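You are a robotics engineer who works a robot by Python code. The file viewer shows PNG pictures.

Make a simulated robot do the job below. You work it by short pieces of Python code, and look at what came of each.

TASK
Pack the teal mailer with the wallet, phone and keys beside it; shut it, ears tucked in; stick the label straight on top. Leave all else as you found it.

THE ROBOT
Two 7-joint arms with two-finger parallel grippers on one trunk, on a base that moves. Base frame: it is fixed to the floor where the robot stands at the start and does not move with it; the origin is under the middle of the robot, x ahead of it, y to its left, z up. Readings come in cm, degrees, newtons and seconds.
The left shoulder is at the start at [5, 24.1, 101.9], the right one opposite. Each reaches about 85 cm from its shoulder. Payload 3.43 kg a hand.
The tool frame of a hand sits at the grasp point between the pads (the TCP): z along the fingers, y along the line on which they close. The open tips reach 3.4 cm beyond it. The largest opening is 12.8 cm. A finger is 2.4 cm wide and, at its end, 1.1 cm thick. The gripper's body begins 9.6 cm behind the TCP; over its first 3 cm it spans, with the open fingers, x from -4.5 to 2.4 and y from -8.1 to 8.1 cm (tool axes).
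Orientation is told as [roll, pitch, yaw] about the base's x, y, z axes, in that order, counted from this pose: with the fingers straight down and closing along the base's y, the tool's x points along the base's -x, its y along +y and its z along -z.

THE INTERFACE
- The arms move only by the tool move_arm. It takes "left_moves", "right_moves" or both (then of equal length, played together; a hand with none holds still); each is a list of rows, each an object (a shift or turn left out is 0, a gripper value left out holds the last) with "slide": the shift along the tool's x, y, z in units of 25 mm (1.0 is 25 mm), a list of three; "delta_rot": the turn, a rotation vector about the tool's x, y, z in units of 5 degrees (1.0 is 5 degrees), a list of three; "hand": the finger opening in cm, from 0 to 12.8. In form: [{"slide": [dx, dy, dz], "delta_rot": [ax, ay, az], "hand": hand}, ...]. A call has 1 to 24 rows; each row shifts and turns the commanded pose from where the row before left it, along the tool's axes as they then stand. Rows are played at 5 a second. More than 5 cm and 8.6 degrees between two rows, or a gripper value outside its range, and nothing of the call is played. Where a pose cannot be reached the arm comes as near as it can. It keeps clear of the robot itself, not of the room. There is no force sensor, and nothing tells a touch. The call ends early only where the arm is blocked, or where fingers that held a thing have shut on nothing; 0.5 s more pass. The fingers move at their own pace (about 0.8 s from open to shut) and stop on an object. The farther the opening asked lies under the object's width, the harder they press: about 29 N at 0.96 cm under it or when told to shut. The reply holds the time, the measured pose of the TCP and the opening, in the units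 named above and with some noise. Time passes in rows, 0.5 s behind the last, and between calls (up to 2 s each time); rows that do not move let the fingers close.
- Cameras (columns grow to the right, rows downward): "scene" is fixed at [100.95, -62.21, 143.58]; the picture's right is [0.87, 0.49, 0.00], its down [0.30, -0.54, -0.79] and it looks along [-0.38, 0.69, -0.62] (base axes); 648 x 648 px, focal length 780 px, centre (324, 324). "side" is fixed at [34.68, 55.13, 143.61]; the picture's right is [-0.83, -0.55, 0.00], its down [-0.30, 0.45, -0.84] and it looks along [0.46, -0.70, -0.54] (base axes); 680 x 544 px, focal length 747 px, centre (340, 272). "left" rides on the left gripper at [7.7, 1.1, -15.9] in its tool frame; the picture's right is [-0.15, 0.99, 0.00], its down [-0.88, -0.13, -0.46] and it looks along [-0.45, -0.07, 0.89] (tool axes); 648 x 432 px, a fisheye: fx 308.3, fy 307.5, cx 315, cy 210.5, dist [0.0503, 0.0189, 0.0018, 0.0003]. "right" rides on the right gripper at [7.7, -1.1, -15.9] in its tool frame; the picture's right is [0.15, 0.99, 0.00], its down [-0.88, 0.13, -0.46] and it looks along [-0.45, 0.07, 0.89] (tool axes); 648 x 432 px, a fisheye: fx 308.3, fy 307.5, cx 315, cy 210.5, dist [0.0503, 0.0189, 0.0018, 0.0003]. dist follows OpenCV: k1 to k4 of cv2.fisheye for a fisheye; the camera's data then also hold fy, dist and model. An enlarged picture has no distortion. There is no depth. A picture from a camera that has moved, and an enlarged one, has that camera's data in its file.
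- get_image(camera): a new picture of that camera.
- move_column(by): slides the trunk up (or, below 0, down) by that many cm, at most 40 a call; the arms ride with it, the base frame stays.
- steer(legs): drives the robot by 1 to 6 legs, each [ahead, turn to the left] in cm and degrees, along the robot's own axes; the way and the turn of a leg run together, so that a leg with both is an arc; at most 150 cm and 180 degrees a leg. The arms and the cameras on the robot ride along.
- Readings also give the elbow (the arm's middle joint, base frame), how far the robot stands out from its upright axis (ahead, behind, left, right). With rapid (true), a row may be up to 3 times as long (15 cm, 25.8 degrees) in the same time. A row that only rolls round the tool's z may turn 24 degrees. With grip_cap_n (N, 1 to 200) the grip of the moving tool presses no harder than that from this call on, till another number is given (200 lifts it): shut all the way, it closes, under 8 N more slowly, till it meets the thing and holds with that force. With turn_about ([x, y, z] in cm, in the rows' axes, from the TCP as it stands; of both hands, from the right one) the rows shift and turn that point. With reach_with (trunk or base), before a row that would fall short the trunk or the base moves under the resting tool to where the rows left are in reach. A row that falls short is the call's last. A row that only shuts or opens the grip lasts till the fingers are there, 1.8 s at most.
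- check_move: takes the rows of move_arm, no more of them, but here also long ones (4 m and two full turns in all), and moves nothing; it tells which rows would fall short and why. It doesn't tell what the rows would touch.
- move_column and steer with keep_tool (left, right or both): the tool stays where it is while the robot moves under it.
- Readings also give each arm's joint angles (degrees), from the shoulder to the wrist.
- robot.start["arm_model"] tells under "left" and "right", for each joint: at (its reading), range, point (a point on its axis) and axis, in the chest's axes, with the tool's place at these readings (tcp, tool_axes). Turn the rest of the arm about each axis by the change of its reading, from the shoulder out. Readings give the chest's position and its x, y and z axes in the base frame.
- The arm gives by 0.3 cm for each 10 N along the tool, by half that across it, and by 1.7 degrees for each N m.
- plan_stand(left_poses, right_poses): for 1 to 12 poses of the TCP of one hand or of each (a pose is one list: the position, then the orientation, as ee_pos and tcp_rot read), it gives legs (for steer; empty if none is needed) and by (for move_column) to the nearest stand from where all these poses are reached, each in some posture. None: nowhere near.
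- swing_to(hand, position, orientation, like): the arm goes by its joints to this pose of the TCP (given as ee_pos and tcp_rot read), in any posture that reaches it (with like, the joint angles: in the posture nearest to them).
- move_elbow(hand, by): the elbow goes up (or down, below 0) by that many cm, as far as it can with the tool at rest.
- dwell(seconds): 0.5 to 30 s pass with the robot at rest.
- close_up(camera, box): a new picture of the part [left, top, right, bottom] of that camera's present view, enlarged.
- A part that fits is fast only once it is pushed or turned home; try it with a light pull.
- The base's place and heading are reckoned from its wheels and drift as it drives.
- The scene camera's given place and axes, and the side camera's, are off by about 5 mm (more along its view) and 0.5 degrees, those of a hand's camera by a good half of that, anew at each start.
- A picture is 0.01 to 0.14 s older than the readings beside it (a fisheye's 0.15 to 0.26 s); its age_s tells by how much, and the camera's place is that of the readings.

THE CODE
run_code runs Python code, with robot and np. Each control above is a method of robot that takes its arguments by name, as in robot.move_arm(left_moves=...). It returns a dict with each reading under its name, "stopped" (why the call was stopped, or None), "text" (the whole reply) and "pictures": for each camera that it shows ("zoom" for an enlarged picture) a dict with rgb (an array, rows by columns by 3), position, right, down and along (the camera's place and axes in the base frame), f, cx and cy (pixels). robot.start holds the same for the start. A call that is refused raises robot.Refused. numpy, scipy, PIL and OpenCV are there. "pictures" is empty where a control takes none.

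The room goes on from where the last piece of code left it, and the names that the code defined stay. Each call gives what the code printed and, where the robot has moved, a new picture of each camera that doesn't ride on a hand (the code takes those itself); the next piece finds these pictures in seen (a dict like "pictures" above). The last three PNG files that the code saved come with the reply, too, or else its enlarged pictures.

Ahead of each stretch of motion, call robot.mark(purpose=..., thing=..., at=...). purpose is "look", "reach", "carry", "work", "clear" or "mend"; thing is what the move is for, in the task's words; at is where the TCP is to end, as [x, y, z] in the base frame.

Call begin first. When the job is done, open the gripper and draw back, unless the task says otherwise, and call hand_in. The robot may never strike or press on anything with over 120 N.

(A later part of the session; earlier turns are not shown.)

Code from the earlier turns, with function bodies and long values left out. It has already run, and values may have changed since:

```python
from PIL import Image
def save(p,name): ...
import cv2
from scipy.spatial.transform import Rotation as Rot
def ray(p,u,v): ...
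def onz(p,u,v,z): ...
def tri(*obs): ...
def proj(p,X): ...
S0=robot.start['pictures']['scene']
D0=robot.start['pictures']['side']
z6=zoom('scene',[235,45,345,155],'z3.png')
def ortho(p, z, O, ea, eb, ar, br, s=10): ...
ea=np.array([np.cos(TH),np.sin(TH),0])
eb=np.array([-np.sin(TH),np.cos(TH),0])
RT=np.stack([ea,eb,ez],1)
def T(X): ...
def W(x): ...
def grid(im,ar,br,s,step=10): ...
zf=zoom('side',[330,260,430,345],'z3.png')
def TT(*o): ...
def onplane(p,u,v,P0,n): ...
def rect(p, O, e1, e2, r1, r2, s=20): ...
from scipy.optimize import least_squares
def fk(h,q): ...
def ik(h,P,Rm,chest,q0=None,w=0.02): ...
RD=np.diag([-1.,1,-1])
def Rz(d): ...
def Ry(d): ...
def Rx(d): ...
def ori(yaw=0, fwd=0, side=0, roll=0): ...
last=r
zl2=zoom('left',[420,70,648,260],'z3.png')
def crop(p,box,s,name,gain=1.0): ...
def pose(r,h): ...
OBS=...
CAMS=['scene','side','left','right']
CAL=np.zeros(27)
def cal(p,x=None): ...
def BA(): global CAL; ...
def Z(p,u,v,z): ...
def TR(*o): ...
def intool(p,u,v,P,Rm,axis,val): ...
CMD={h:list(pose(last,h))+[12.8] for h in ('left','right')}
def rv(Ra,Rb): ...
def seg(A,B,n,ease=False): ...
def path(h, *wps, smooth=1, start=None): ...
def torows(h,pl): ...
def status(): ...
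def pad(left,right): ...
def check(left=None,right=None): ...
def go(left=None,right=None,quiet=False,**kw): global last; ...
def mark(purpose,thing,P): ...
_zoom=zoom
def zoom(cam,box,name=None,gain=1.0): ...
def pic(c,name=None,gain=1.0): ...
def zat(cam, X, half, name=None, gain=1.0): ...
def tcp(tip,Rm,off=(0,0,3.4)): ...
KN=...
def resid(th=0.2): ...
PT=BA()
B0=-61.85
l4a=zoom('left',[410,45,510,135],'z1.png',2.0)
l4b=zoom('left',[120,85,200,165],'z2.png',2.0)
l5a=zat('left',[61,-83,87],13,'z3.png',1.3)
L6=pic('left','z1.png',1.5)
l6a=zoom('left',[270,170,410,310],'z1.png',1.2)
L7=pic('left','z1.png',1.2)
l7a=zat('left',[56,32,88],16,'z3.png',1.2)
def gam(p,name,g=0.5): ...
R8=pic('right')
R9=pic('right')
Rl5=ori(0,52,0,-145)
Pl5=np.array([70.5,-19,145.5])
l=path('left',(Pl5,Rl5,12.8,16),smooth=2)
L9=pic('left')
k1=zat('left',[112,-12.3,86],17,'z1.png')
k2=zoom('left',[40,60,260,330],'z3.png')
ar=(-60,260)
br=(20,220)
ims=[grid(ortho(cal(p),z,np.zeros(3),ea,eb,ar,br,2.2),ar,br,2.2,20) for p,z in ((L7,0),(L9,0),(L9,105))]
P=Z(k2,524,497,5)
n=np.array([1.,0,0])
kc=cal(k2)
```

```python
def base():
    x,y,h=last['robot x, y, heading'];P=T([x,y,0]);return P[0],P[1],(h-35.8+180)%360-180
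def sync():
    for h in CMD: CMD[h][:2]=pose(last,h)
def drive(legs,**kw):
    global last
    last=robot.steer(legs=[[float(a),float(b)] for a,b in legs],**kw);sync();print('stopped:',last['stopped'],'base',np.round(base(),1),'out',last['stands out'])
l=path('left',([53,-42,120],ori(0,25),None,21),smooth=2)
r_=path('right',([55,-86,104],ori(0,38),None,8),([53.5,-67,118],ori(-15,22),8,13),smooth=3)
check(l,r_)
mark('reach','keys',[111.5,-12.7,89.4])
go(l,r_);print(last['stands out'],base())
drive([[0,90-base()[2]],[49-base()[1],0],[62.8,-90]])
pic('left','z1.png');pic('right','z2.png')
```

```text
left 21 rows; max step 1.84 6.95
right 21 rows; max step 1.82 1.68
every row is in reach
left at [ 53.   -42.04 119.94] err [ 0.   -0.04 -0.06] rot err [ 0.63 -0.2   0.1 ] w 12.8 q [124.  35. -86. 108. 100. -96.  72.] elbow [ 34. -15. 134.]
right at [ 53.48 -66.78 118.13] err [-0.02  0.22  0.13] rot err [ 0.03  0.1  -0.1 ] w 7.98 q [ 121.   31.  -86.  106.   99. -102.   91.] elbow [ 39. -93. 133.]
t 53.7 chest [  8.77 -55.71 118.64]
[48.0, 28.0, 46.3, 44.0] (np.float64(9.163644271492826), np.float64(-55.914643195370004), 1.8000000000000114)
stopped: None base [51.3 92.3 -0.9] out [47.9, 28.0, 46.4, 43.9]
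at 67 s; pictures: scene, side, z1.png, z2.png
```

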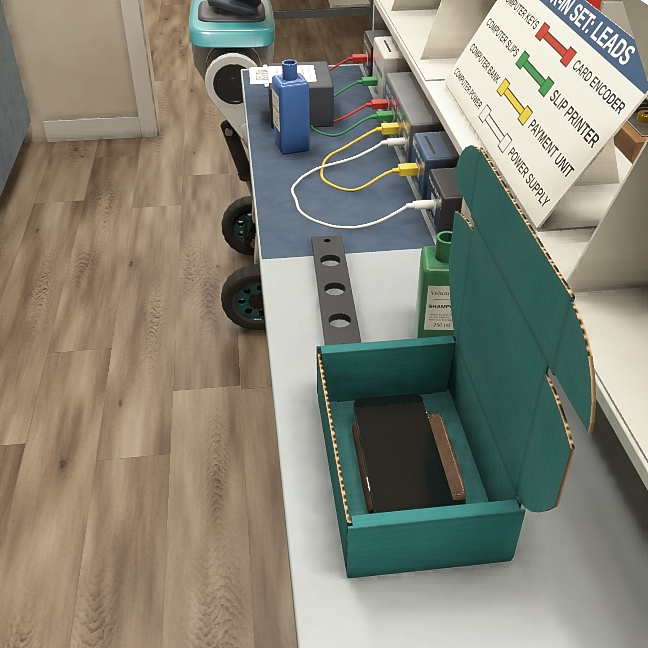

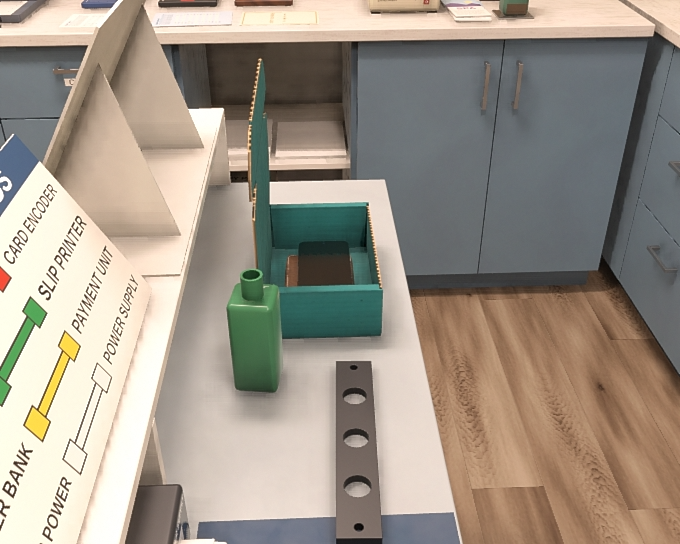

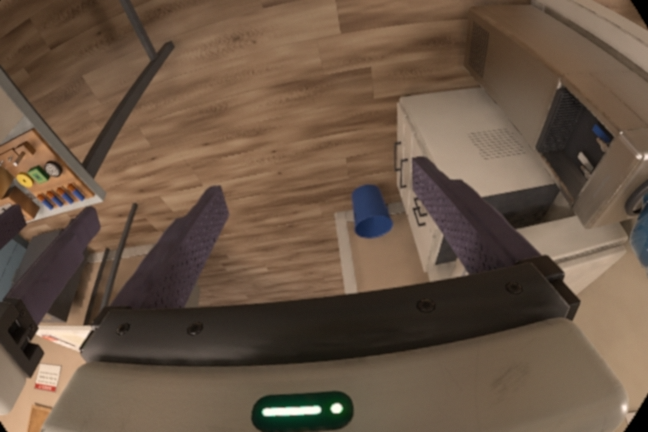

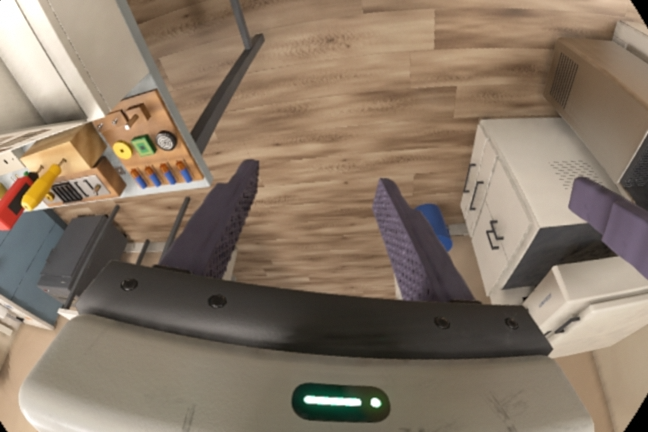

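```python
La=pic('left');Ra=pic('right')
print('far-left corner',Z(Ra,212,185,86),Z(La,103,199,86),'edge pts',Z(Ra,118,0,86),Z(Ra,60,205,86))
print('printer',Z(La,398,98,5),Z(Ra,479,120,5),'cooler',Z(La,466,66,0),Z(Ra,545,93,0),'panel',TR((Ra,552,266),(La,470,258)))
```

```text
far-left corner [121.3   50.21  86.  ] [121.27  50.45  86.  ] edge pts [82.39 50.06 86.  ] [121.49  -2.42  86.  ]
printer [165.99 140.14   5.  ] [166.08 139.8    5.  ] cooler [155.36 176.73   0.  ] [154.31 175.75   0.  ] panel (array([166.85, 140.74,  88.99]), [3.04, 3.04])
at 67 s; pictures: none, as the robot has not moved
```

```python
mark('reach','keys',[110.7,-9.3,89.4])
drive([[69,0.9],[62,-90],[21,-22]])
Lb=pic('left','z1.png');Rb=pic('right','z2.png');status()
rb1=zat('right',[110.7,-9.3,86],14,'z3.png')
```

```text
stopped: None base [ 158.1   31.2 -112. ] out [48.0, 28.0, 46.3, 44.0]
left at [152.71 -14.69 119.92] err [0. 0. 0.] rot err [0. 0. 0.] w 12.8 q [124.  36. -86. 108. 100. -96.  72.] elbow [185.  -9. 134.]
right at [129.78  -5.23 118.03] err [0. 0. 0.] rot err [0. 0. 0.] w 7.98 q [ 121.   31.  -86.  106.   99. -103.   91.] elbow [112.  19. 133.]
t 75.9 chest [157.93  31.14 118.64]
at 76 s; pictures: scene, side, z1.png, z2.png, z3.png
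```

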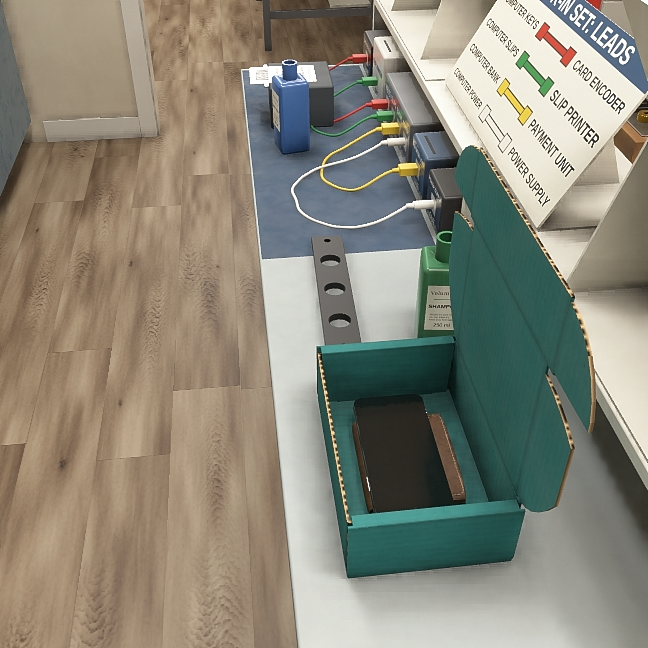

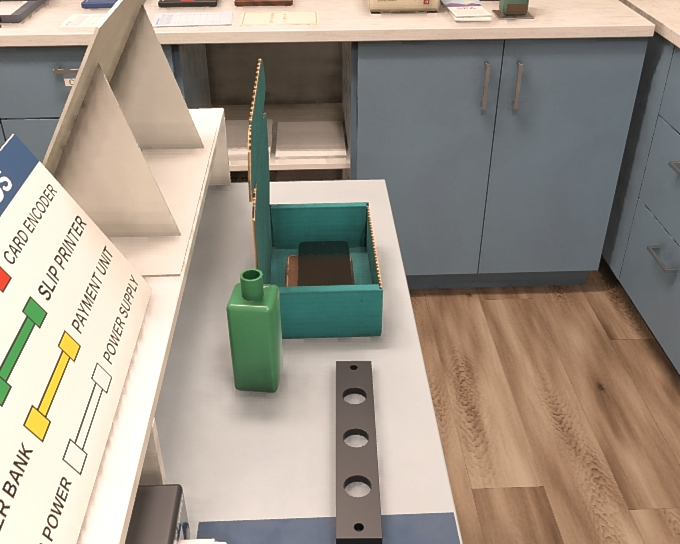

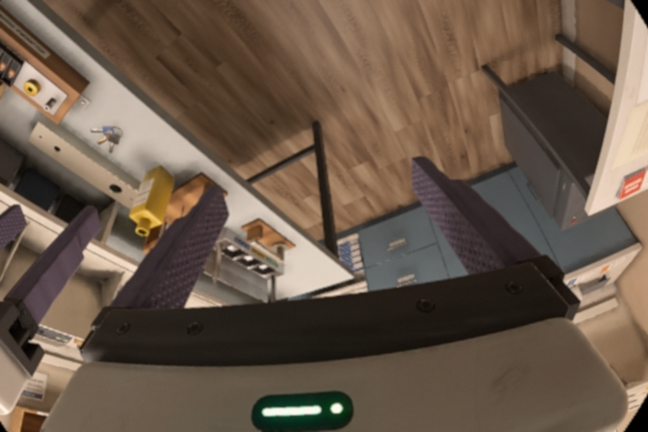

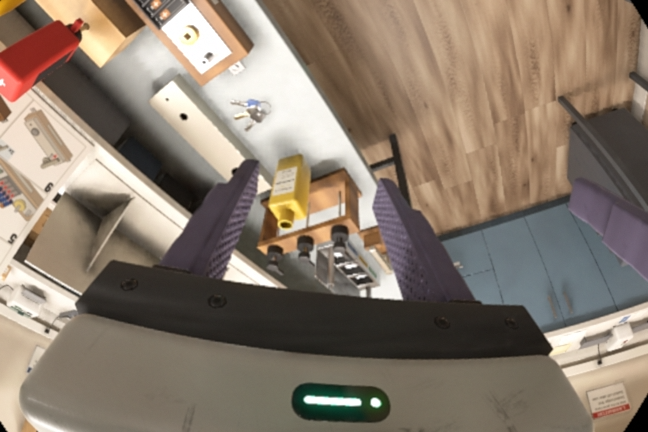

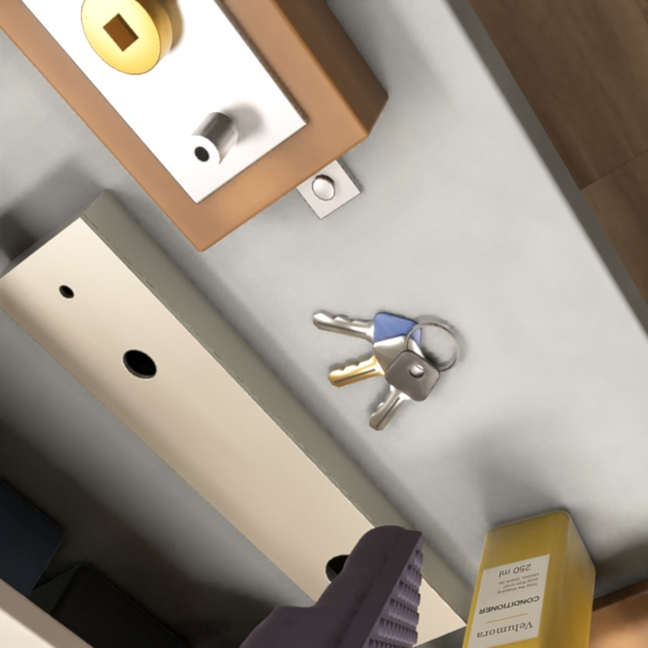

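```python
K0=Z(rb1,403,355,86.3);print(K0)
rb2=zat('right',K0,6,'z1.png');lb2=zat('left',K0,7,'z2.png',1.3)
im=np.hstack([rect(cal(p),[0,0,86.3],[0,1,0],[-1,0,0],(K0[1]-6,K0[1]+6),(-K0[0]-5,-K0[0]+7),45) for p in (rb2,lb2)])
Image.fromarray(im).save('z3.png')
print('yellow',Z(rb1,487,531,86),Z(rb1,568,510,86),'case',Z(rb1,388,97,86),'block',Z(rb1,105,193,86),Z(rb1,395,506,86))
print('yellow neck',TR((Rb,286,224),(Lb,141,231)),'case top',TR((Rb,201,86),(Lb,57,124)))
```

```text
[113.13  -9.86  86.3 ]
yellow [110.03 -20.73  86.  ] [114.84 -21.67  86.  ] case [119.79  -0.93  86.  ] block [106.63   2.37  86.  ] [106.6  -16.86  86.  ]
yellow neck (array([112.04, -23.25, 100.02]), [0.05, 0.05]) case top (array([110.4 ,  -0.81,  89.25]), [0.03, 0.03])
at 76 s; pictures: z1.png, z2.png, z3.png
```

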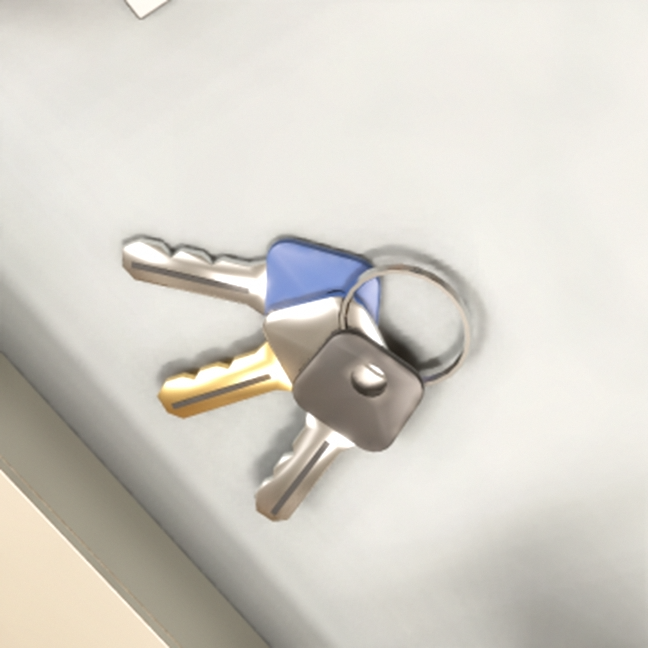

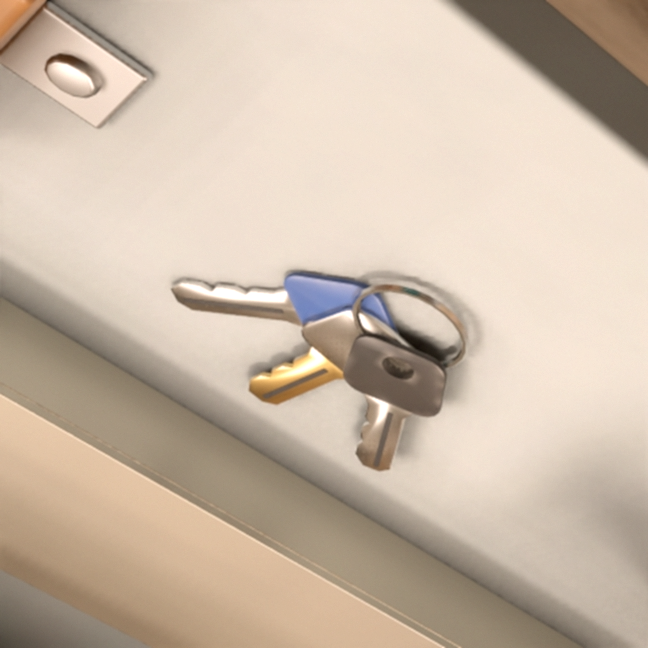

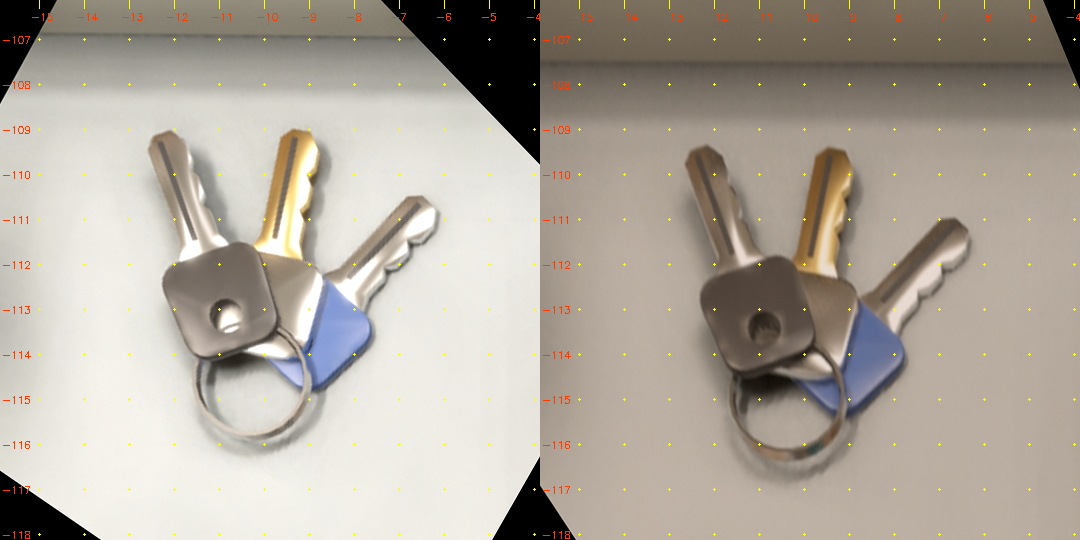

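```python
Rk=ori(-180,0);Pk=tcp([113.4,-9.8,85.8],Rk)
r_=path('right',(Pk+[2,1,16],ori(-174,3),7,11),(Pk+[0,0,3],Rk,None,7),smooth=3)
check(right=r_)
mark('reach','keys',Pk)
go(right=r_)
rc1=zat('right',K0,7,'z1.png');lc1=zat('left',K0+[0,0,1],7,'z2.png',1.3)
Image.fromarray(rect(cal(rc1),[0,0,86.5],[0,1,0],[-1,0,0],(K0[1]-6,K0[1]+6),(-K0[0]-5,-K0[0]+7),45)).save('z3.png')
```

```text
right 18 rows; max step 1.88 4.43
every row is in reach
left at [152.73 -14.71 119.93] err [ 0.02 -0.03  0.01] rot err [-0.05  0.12 -0.14] w 12.8 q [124.  36. -86. 108. 100. -96.  72.] elbow [185.  -9. 134.]
right at [113.34  -9.7   92.41] err [-0.06  0.1   0.21] rot err [ 0.2  0.1 -0.2] w 6.96 q [ 92.  40. -99.  78.  93. -83. 106.] elbow [107.  19. 119.]
t 80.0 chest [157.97  31.11 118.65]
at 80 s; pictures: scene, side, z1.png, z2.png, z3.png
```

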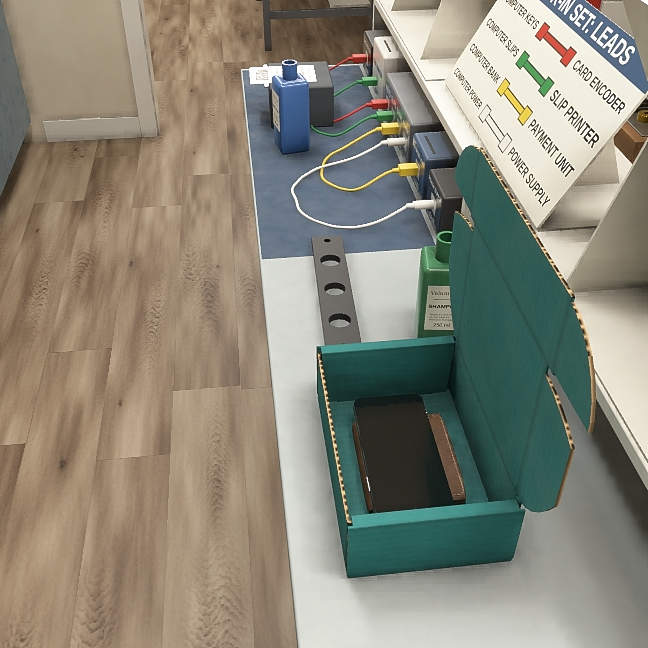

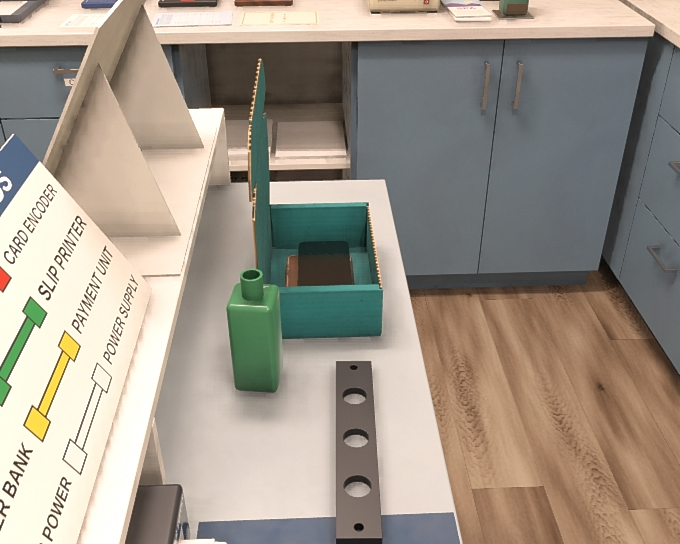

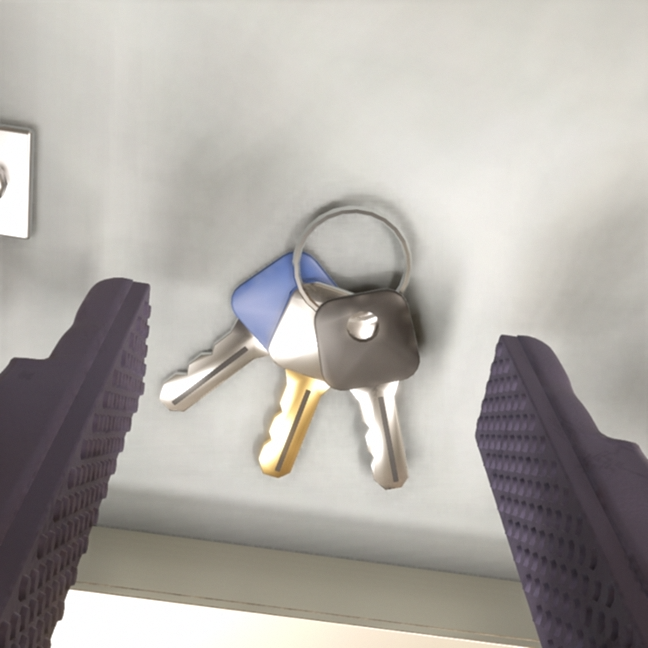

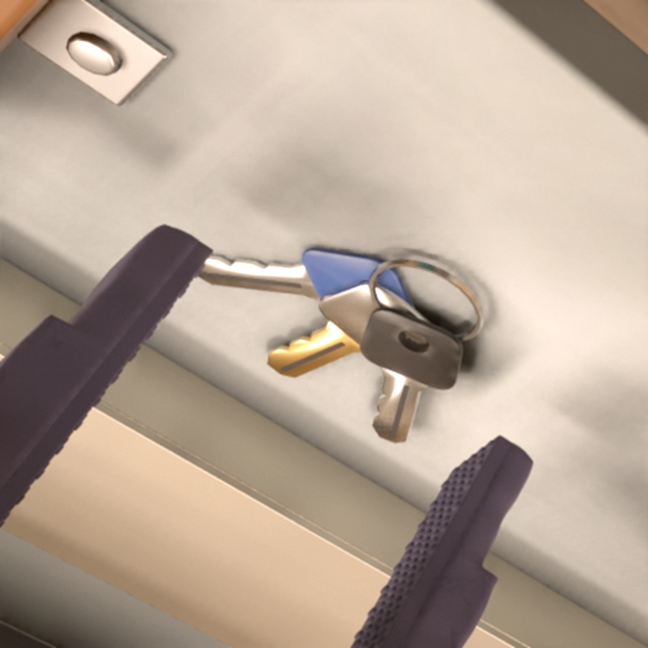

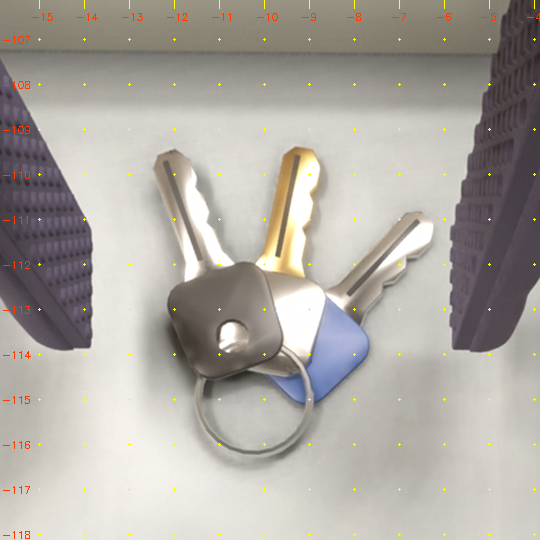

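```python
Rk=ori(-190,0);Pk=tcp([113.5,-9.9,85.65],Rk)
mark('reach','keys',Pk)
go(right=path('right',(Pk+[0,0,0.6],Rk,6,3),(Pk,Rk,None,2),(None,None,None,1),(None,None,0,4),smooth=0),grip_cap_n=18)
rd1=zat('right',K0,7,'z1.png')
mark('carry','keys',Pk+[0,0,2.5])
go(right=path('right',(Pk+[0,0,0.6],None,None,2),(Pk+[0,0,2.5],None,None,3),smooth=0))
rd2=zat('right',K0+[0,0,2],7,'z2.png');ld2=zat('left',K0+[0,0,2],7,'z3.png',1.3)
```

```text
left at [152.77 -14.68 119.95] err [0.06 0.01 0.03] rot err [-0.05  0.12 -0.14] w 12.8 q [124.  36. -86. 108. 100. -96.  72.] elbow [185.  -9. 134.]
right at [113.46  -9.88  89.42] err [-0.04  0.02  0.37] rot err [0. 0. 0.] w 4.97 q [ 89.  39. -99.  77.  92. -80. 116.] elbow [108.  19. 118.]
t 82.9 chest [158.08  31.15 118.66]
left at [152.72 -14.71 119.93] err [ 0.   -0.03  0.01] rot err [ 0.09 -0.04 -0.1 ] w 12.8 q [124.  35. -86. 108. 100. -96.  72.] elbow [185.  -9. 134.]
right at [113.54  -9.94  91.65] err [ 0.04 -0.04  0.1 ] rot err [-0.1   0.02  0.  ] w 4.97 q [  92.   40. -100.   78.   94.  -82.  116.] elbow [108.  19. 119.]
t 84.4 chest [157.96  31.21 118.54]
at 84 s; pictures: scene, side, z1.png, z2.png, z3.png
```

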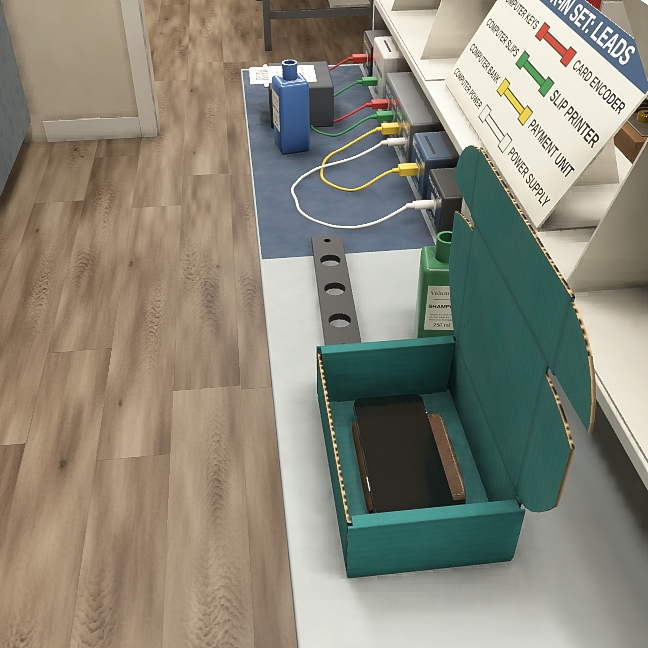

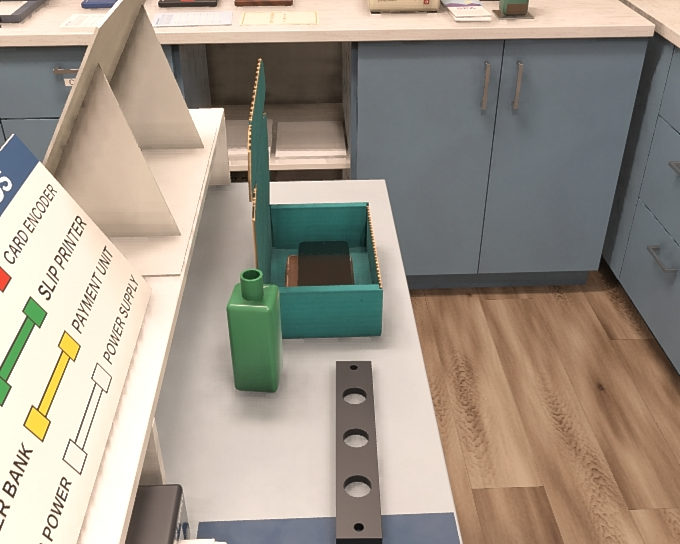

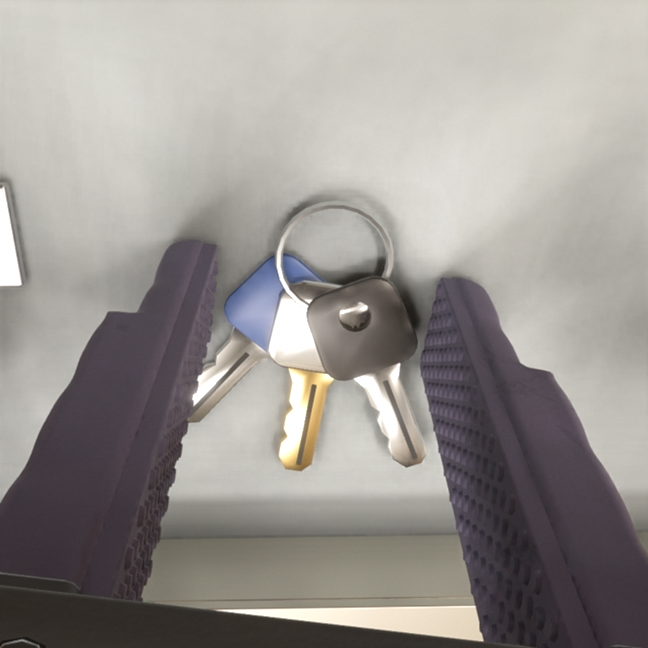

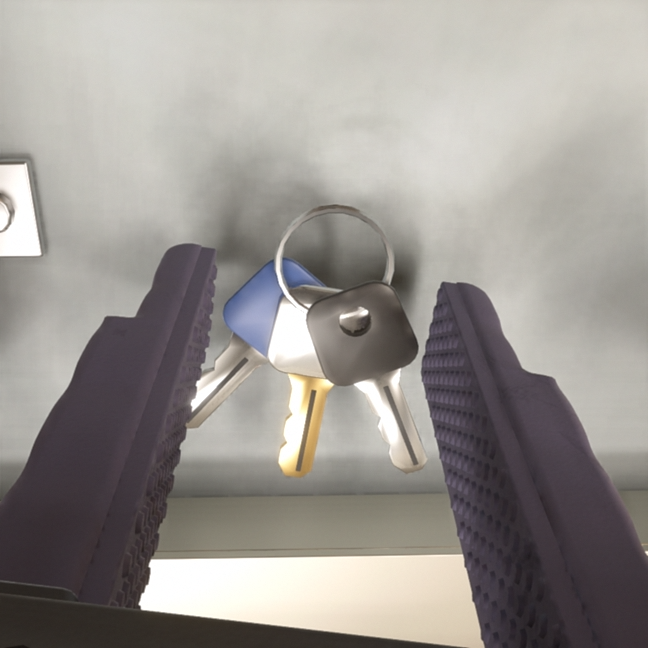

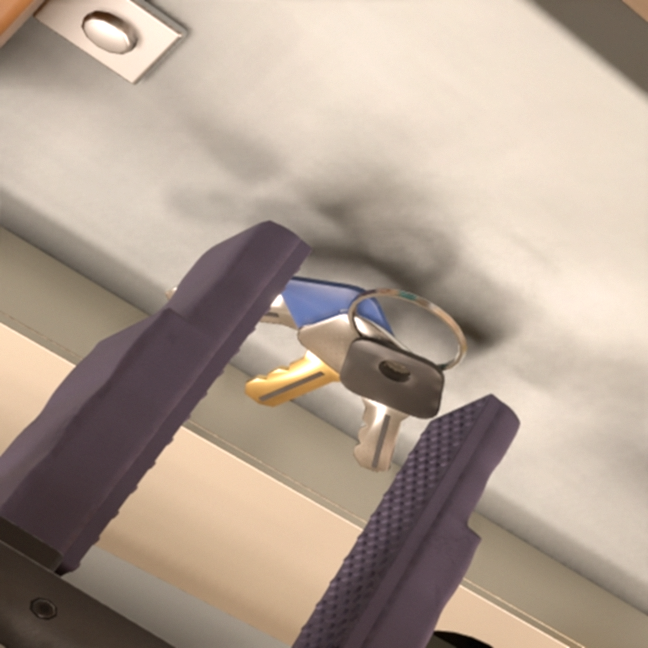

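```python
r_=path('right',(Pk+[3,1,17],ori(-180,3),None,7),([130,-5.5,116],ori(-127,18),None,12),smooth=3)
check(right=r_)
mark('carry','keys',[59,B0,93])
go(right=r_)
zat('right',CMD['right'][0]+3*CMD['right'][1][:,2],7,'z3.png')
drive([[-21,22],[-62,90],[-70,0],[-62.8,90]]);status()
Lc=pic('left','z1.png');Rc=pic('right','z2.png')
```

```text
right 19 rows; max step 2.12 4.58
every row is in reach
left at [152.71 -14.74 119.92] err [ 0.   -0.05  0.  ] rot err [ 0.09 -0.04  0.  ] w 12.8 q [124.  36. -86. 108. 100. -96.  72.] elbow [185.  -9. 134.]
right at [130.23  -5.55 115.94] err [ 0.23 -0.05 -0.06] rot err [ 0.   0.  -0.2] w 4.97 q [ 117.   31.  -85.  105.   99. -102.   89.] elbow [112.  18. 132.]
t 88.6 chest [158.16  31.14 118.75]
stopped: None base [ 9.6 52.  88.8] out [47.4, 28.0, 46.3, 44.1]
left at [ -1.62  97.04 119.96] err [0. 0. 0.] rot err [0. 0. 0.] w 12.8 q [124.  35. -86. 108. 100. -96.  72.] elbow [-30.  80. 133.]
right at [ 22.86  96.3  115.91] err [0. 0. 0.] rot err [0. 0. 0.] w 4.96 q [ 118.   31.  -86.  105.  100. -101.   89.] elbow [ 49.  81. 132.]
t 101.5 chest [  9.62  52.03 118.63]
at 102 s; pictures: scene, side, z3.png, z1.png, z2.png
```

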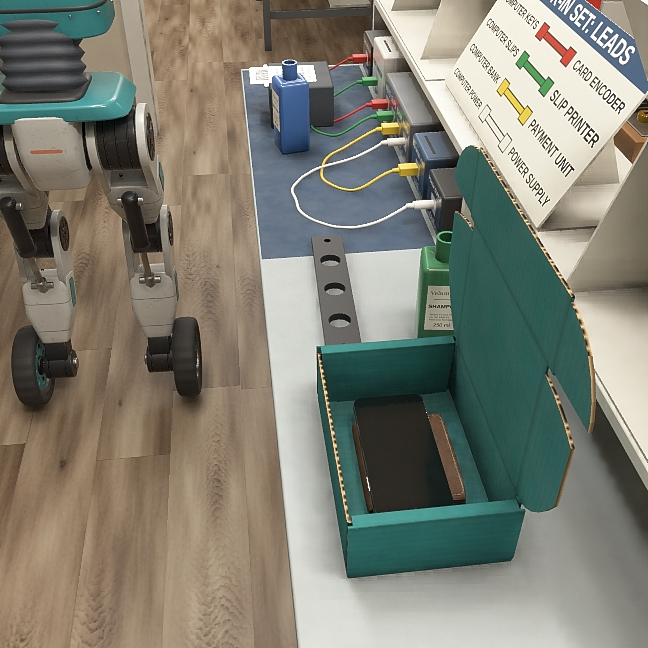

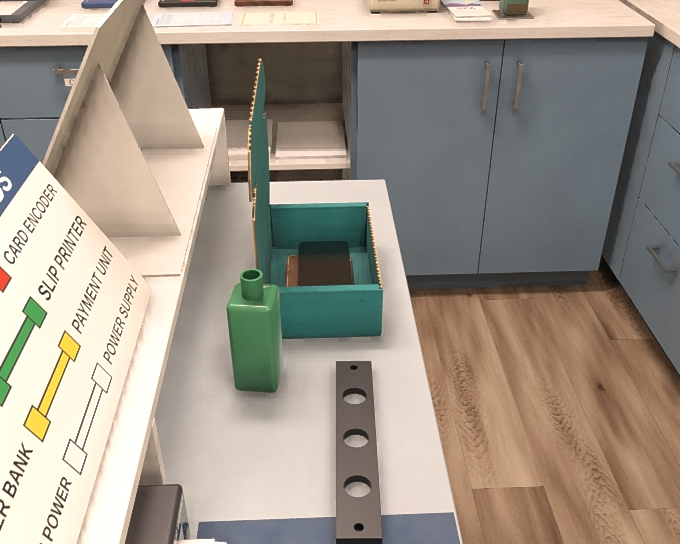

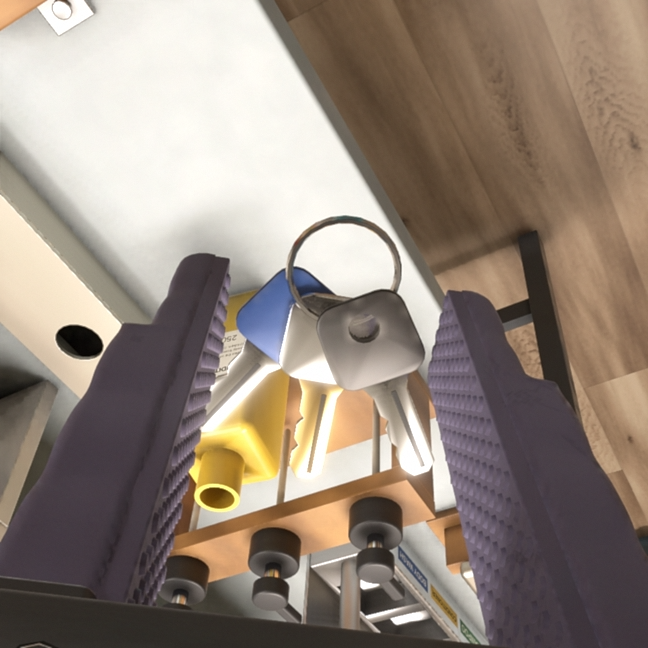

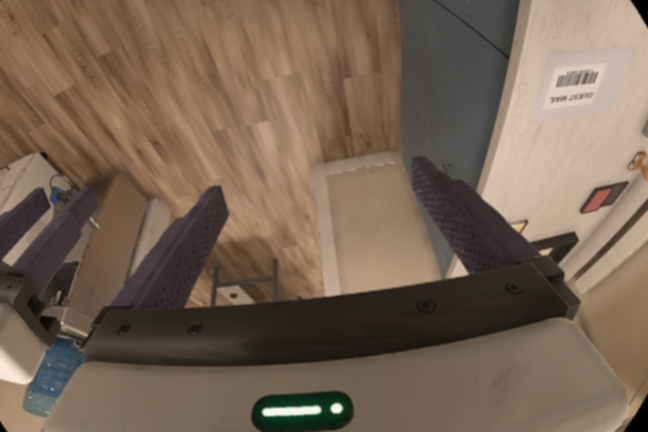

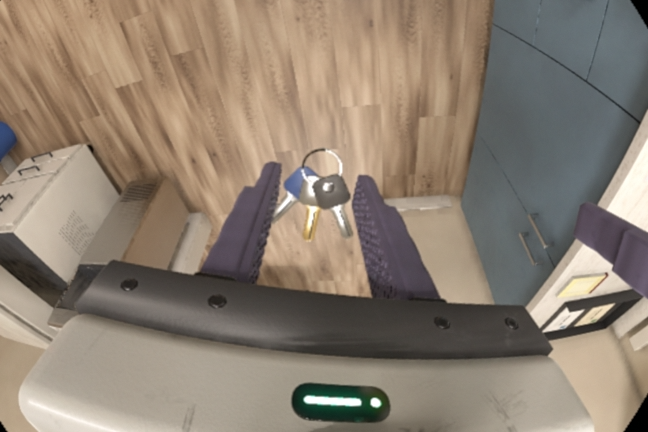

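```python
Sx=pic('scene')
w1=Z(Sx,30,368,10);w2=Z(Sx,187,357,10);print(w1,w2,(w1+w2)/2,np.degrees(np.arctan2(*(w2-w1)[1::-1]))+90,base())
print('door frame now',Z(Lc,315,165,0),'cab line',Z(Lc,400,5,0),Z(Lc,402,150,0))
```

```text
[-12.23  46.29  10.  ] [27.93 45.83 10.  ] [ 7.85 46.06 10.  ] 89.34517004575676 (np.float64(9.553022842341393), np.float64(51.98343827195065), 88.80000000000001)
door frame now [ 10.16 205.98   0.  ] cab line [-41.12 123.3    0.  ] [-41.33 206.16   0.  ]
at 102 s; pictures: none, as the robot has not moved
```

```python
mark('carry','keys',[59,B0+5,93])
drive([[-102,2],[0,-91]]);status()
Ld=pic('left','z1.png');Rd=pic('right','z2.png')
```

```text
stopped: None base [  9.6 -54.    0.3] out [47.4, 28.0, 46.3, 44.1]
left at [ 54.04 -41.5  119.91] err [0. 0. 0.] rot err [0. 0. 0.] w 12.8 q [124.  35. -86. 108. 100. -96.  72.] elbow [ 36. -13. 133.]
right at [ 54.1  -65.73 115.87] err [0. 0. 0.] rot err [0. 0. 0.] w 4.96 q [ 118.   31.  -86.  105.  100. -101.   89.] elbow [ 39. -92. 132.]
t 110.8 chest [  9.72 -54.08 118.7 ]
at 111 s; pictures: scene, side, z1.png, z2.png
```

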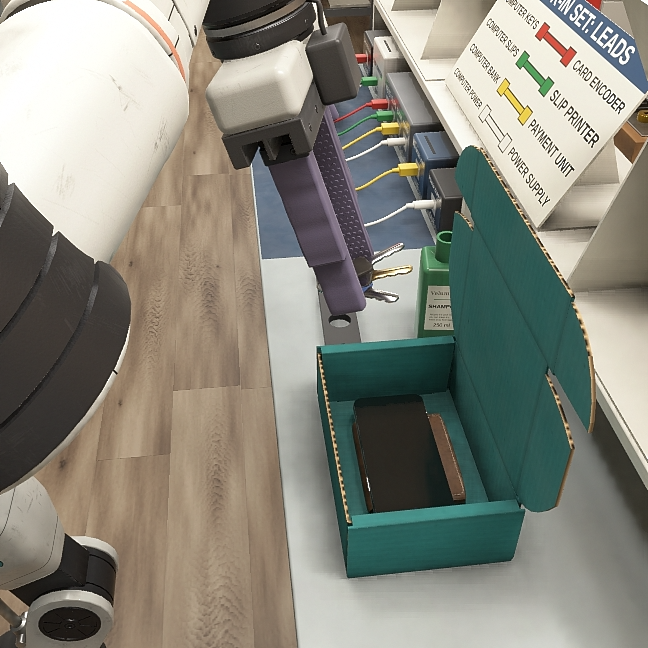

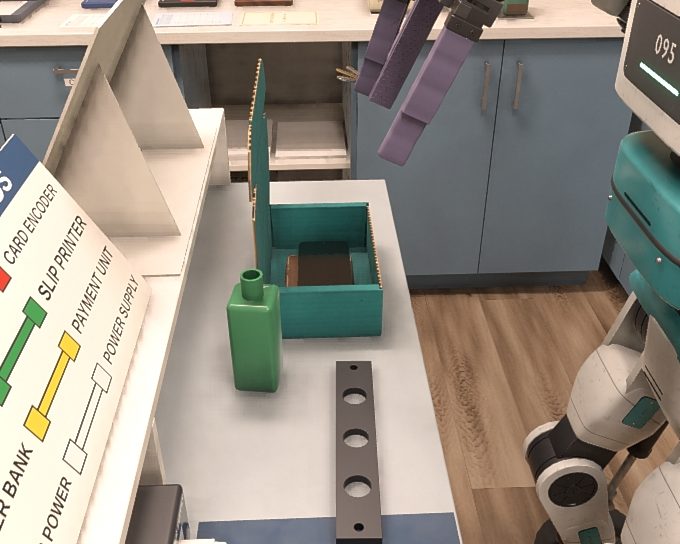

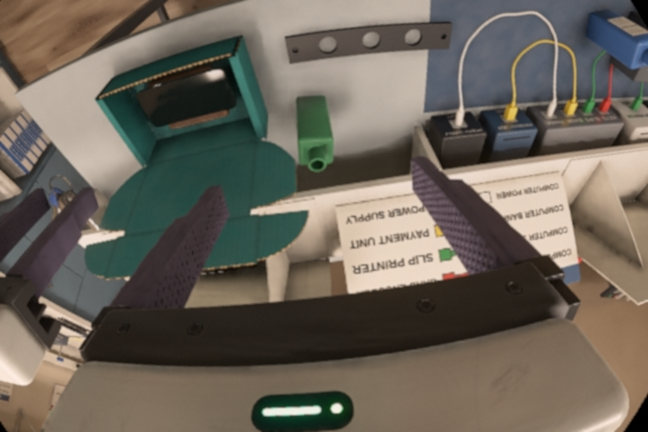

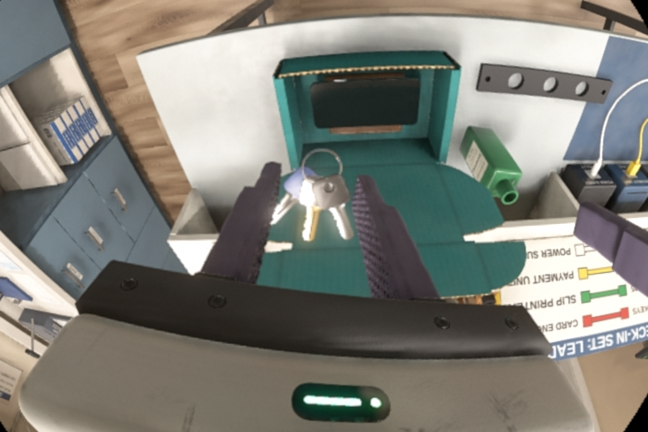

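```python
e1=zoom('right',[260,35,480,190],'z1.png',1.3);e2=zoom('left',[220,10,470,200],'z2.png',1.3);e3=zoom('right',[460,40,640,220],'z3.png',1.2)
e4=zoom('left',[0,25,280,290]);e5=zoom('right',[110,25,190,105])
```

```text
at 111 s; pictures: z1.png, z2.png, z3.png
```

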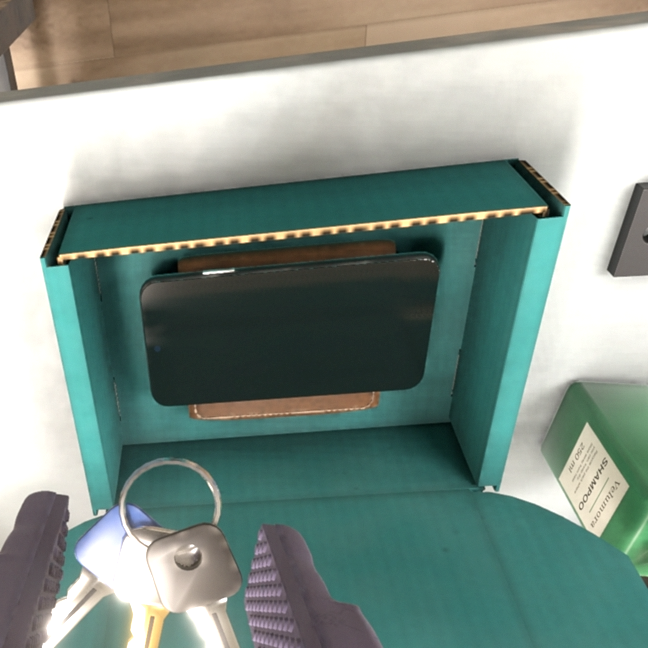

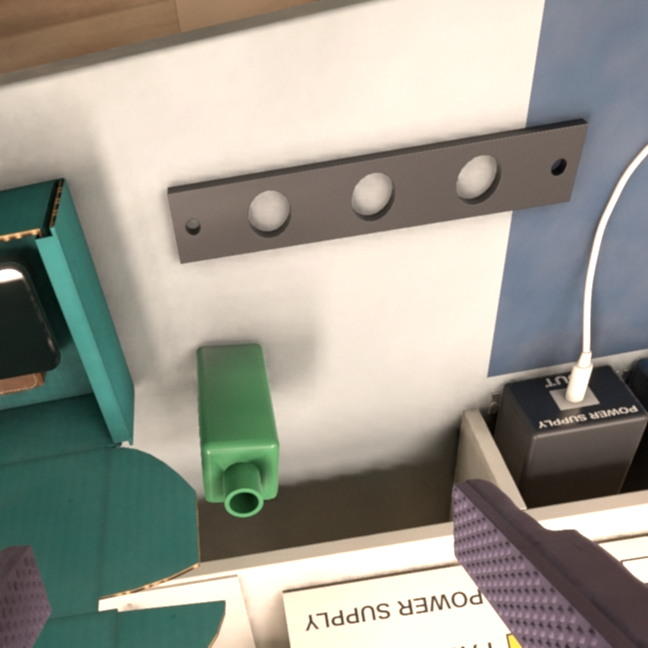

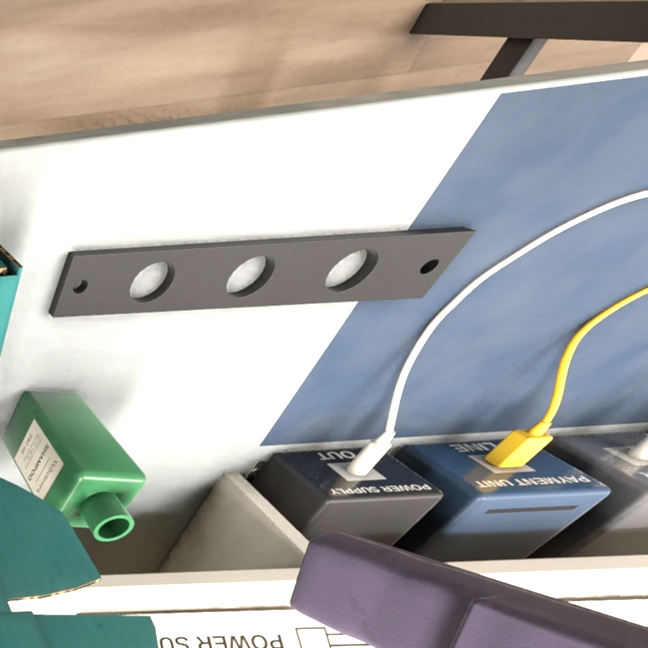

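```python
for p in (e1,e2,e3,e4,e5,Ld,Rd): p['ep']=1
for n,o in [('h1',(e2,559,167)),('h2',(e2,478.5,179)),('h3',(e2,373,196.5)),('h4',(e2,269.5,213.5)),('h5',(e2,193,226.5)),('mat',(e2,487,376)),('neck',(e2,243.5,502)),('sup',(e2,462,411)),('FL',(e2,56,235)),('BL',(e2,133,441)),('wL',(e2,198,566)),
 ('h1',(e3,430,266)),('h2',(e3,352,270.5)),('h3',(e3,250.5,276)),('h4',(e3,152.5,282)),('h5',(e3,80,286.5)),('mat',(e3,260,445)),('neck',(e3,114,528)),('sup',(e3,226,474)),('wL',(e3,99,579)),
 ('FL',(e1,570,205)),('FR',(e1,41,258)),('FRb',(e1,65,206)),('BL',(e1,500,486)),('BR',(e1,92,510)),('tc',(Rd,135.5,56))]: OBS[n].append(o)
OBS['FL'].append((l4a,489,369));OBS['FR']+=[(l4b,151,461),(l5a,336,188)];OBS['FRb']+=[(l4b,414,167),(l5a,428,90)]
OBS['FLb']=[(l4a,242,184),(e1,519,158),(e2,64,178),(zf,345,487)]
OBS['lab1']=[(l7a,253,134),(z6,89,231),(zl2,585,182)];OBS['lab2']=[(l7a,386,253),(z6,86,133)];OBS['lab3']=[(l7a,215,395),(z6,460,119),(zl2,600,320)];OBS['lab4']=[(l7a,82,301),(z6,481,214),(zl2,508,326)]
OBS['neck'].append((l6a,222,170))
CAL=np.r_[CAL[:27],-1,-4,0]
C0=W([8,-55,0])
def cal(p,x=None):
    x=CAL if x is None else x
    i=CAMS.index(p['cam']);c=x[6*i:6*i+6]
    M=np.stack([p['right'],p['down'],p['along']],1);o=np.array(p['position'],float)
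    if i<2:
        Rg=Rz(x[26]);M=Rg@Rot.from_rotvec(np.radians(c[3:])).as_matrix()@M
        o=Rg@(o+c[:3]-C0)+C0+W([x[24],x[25],0])
    else:
        Rt=RT@p['Rt'];M=Rot.from_rotvec(Rt@np.radians(c[3:])).as_matrix()@M;o=o+Rt@c[:3]
        if p.get('ep'):
            Rg=Rz(x[29]);M=Rg@M;o=Rg@(o-C0)+C0+W([x[27],x[28],0])
    q=dict(p);q.update(position=o,right=M[:,0],down=M[:,1],along=M[:,2]);return q
ZP={'tc':85.97,'mat':86.0,'sup':85.97,'FRb':85.97,'FLb':85.97}
def BA():
    global CAL
    names=list(OBS);X0=np.array([W(PT[n]) if n in PT else tri(*[(cal(p),u,v) for p,u,v in OBS[n]])[0] for n in names])
    sig=np.r_[[.5]*12,[.25]*3,[.3]*3,[.25]*3,[.3]*3,2,2,1.5,20,20,10]
    def f(x):
        c=x[:30];X=x[30:].reshape(-1,3);res=[c/sig];cache={}
        def C(p):
            if id(p) not in cache: cache[id(p)]=cal(p,c)
            return cache[id(p)]
        for n,P in zip(names,X):
            if n in ZP: res.append([(P[2]-ZP[n])/0.1])
            for p,u,v in OBS[n]:
                q=C(p);res.append((proj(q,P)-[u,v])/q['f']*np.linalg.norm(P-q['position'])/0.08)
        for p,u,v,P in KN:
            q=C(p);P=W(P);res.append((proj(q,P)-[u,v])/q['f']*np.linalg.norm(P-q['position'])/0.08)
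        return np.concatenate(res)
    s=least_squares(f,np.r_[CAL,X0.ravel()],loss='soft_l1',f_scale=2);CAL=s.x[:30]
    print('rms',np.sqrt(np.mean(s.fun[30:]**2)),'max',abs(s.fun[30:]).max());print(CAL[:24].reshape(4,6),CAL[24:])
    return {n:T(P) for n,P in zip(names,s.x[30:].reshape(-1,3))}
PT=BA();resid(0.17)
for n in PT: print(n,PT[n])
def pose(r,h):
    Rg=Rz(CAL[29]);P=T(Rg@(np.array(r[h+'_ee_pos'])-C0)+C0+W([CAL[27],CAL[28],0]))
    return P,RT.T@Rg@Rot.from_euler('xyz',r[h+'_tcp_rot'],degrees=True).as_matrix()@RD
def toodo(P): return Rz(-CAL[29])@(W(P)-C0-W([CAL[27],CAL[28],0]))+C0
def mark(purpose,thing,P): robot.mark(purpose=purpose,thing=thing,at=[round(float(v),1) for v in toodo(P)])
def zoom(cam,box,name=None,gain=1.0):
    p=_zoom(cam,box,name,gain)
    if cam in CMD: p['Rt']=pose(last,cam)[1];p['ep']=1
    return p
_pic=pic
def pic(c,name=None,gain=1.0):
    p=_pic(c,name,gain);p['ep']=1;return p
sync();status()
```

```text
rms 0.9314863931849713 max 5.720121602093755
[[ 0.4  -0.19  1.21 -0.54 -0.15 -0.34]
 [-0.33  0.12 -0.06  0.15 -0.21 -0.1 ]
 [ 0.3  -0.03  0.22 -0.01  0.06  0.16]
 [ 0.18 -0.14 -0.02  0.1  -0.27 -0.1 ]] [ 0.04 -1.44  0.24 -2.12 -1.19  0.12]
FL 3 left (30, 31) [ 3.3  -0.64] 0.17
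FL 4 left (56, 235) [-1.84 -7.32] 0.47
FR 4 right (526, 100.5) [ 2.73 -1.59] 0.2
BL 0 left (86, 282) [ 3.97 -0.71] 0.23
sup 0 left (511, 358) [1.   5.02] 0.19
sup 1 left (511, 295) [-0.33 -3.8 ] 0.26
FRb 5 left (428, 90) [-4.02 -1.83] 0.21
KN 5 left (224.5, 200) [ 4.27 -1.29] 0.32
KN 8 right (502, 440) [-5.09 -4.77] 0.18
h1 [ 56.76 -21.24  86.76]
h2 [ 56.56 -26.07  86.75]
h3 [ 56.35 -32.49  86.76]
h4 [ 56.16 -38.91  86.77]
h5 [ 56.02 -43.7   86.76]
FL [ 52.18 -50.57  93.  ]
FR [ 52.31 -73.3   92.93]
BR [ 66.7  -73.22  92.92]
BL [ 66.62 -50.49  92.89]
fR [ 66.7  -72.74 114.4 ]
fL [ 66.58 -51.07 114.43]
wL [ 66.64 -46.19 105.21]
wR [ 66.74 -77.58 105.31]
tc [ 47.7  -95.22  85.9 ]
neck [ 66.99 -43.18 100.29]
mat [ 71.62 -23.21  85.81]
sup [ 74.42 -24.78  86.07]
st1 [ 68.54 -27.25  87.54]
st2 [ 69.95 -37.41  87.59]
FRb [ 52.34 -73.1   85.93]
FLb [ 52.23 -50.68  85.95]
lab1 [48.37 20.12 92.86]
lab2 [48.59 27.96 92.83]
lab3 [60.26 27.97 92.83]
lab4 [59.96 20.08 92.83]
left at [ 51.89 -42.6  119.91] err [0. 0. 0.] rot err [0. 0. 0.] w 12.8 q [124.  35. -86. 108. 100. -96.  72.] elbow [ 36. -13. 133.]
right at [ 52.   -66.82 115.87] err [0. 0. 0.] rot err [0. 0. 0.] w 4.96 q [ 118.   31.  -86.  105.  100. -101.   89.] elbow [ 39. -92. 132.]
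t 110.8 chest [  9.72 -54.08 118.7 ]
at 111 s; pictures: none, as the robot has not moved
```

```python
B0=-61.9
Rk2=ori(75,0);Pk2=tcp([58.7,-62.8,88.95],Rk2)
r_=path('right',(Pk2+[-0.7,0,10],Rk2,None,13),(Pk2+[0,0,0.8],Rk2,None,6),(Pk2,Rk2,None,2),smooth=2)+[[Pk2,Rk2,6.2]]*3
l=path('left',([60,-38.5,111],ori(-75,5),3,14),([66.6,-39.5,107.5],ori(-90),None,7),smooth=3)
check(l,r_)
mark('carry','keys',Pk2)
go(l,r_)
f1=zat('right',[59,-62,89],11,'z1.png',1.5);f2=zat('left',[66.6,-47,104],6,'z2.png',1.3)
```

```text
left 24 rows; max step 1.08 5.45
right 24 rows; max step 1.54 6.99
every row is in reach
left at [ 66.73 -39.41 107.48] err [ 0.13  0.09 -0.02] rot err [ 0.3  -0.1   0.01] w 3.04 q [ 102.   17.  -89.   52.   96. -101.  -54.] elbow [ 44. -23. 125.]
right at [ 58.77 -62.63  92.42] err [0.07 0.17 0.07] rot err [0.   0.   0.32] w 6.17 q [ 89.  20. -93.  81.  89. -86. -14.] elbow [ 44. -87. 118.]
t 115.8 chest [  9.71 -54.09 118.73]
at 116 s; pictures: scene, side, z1.png, z2.png
```

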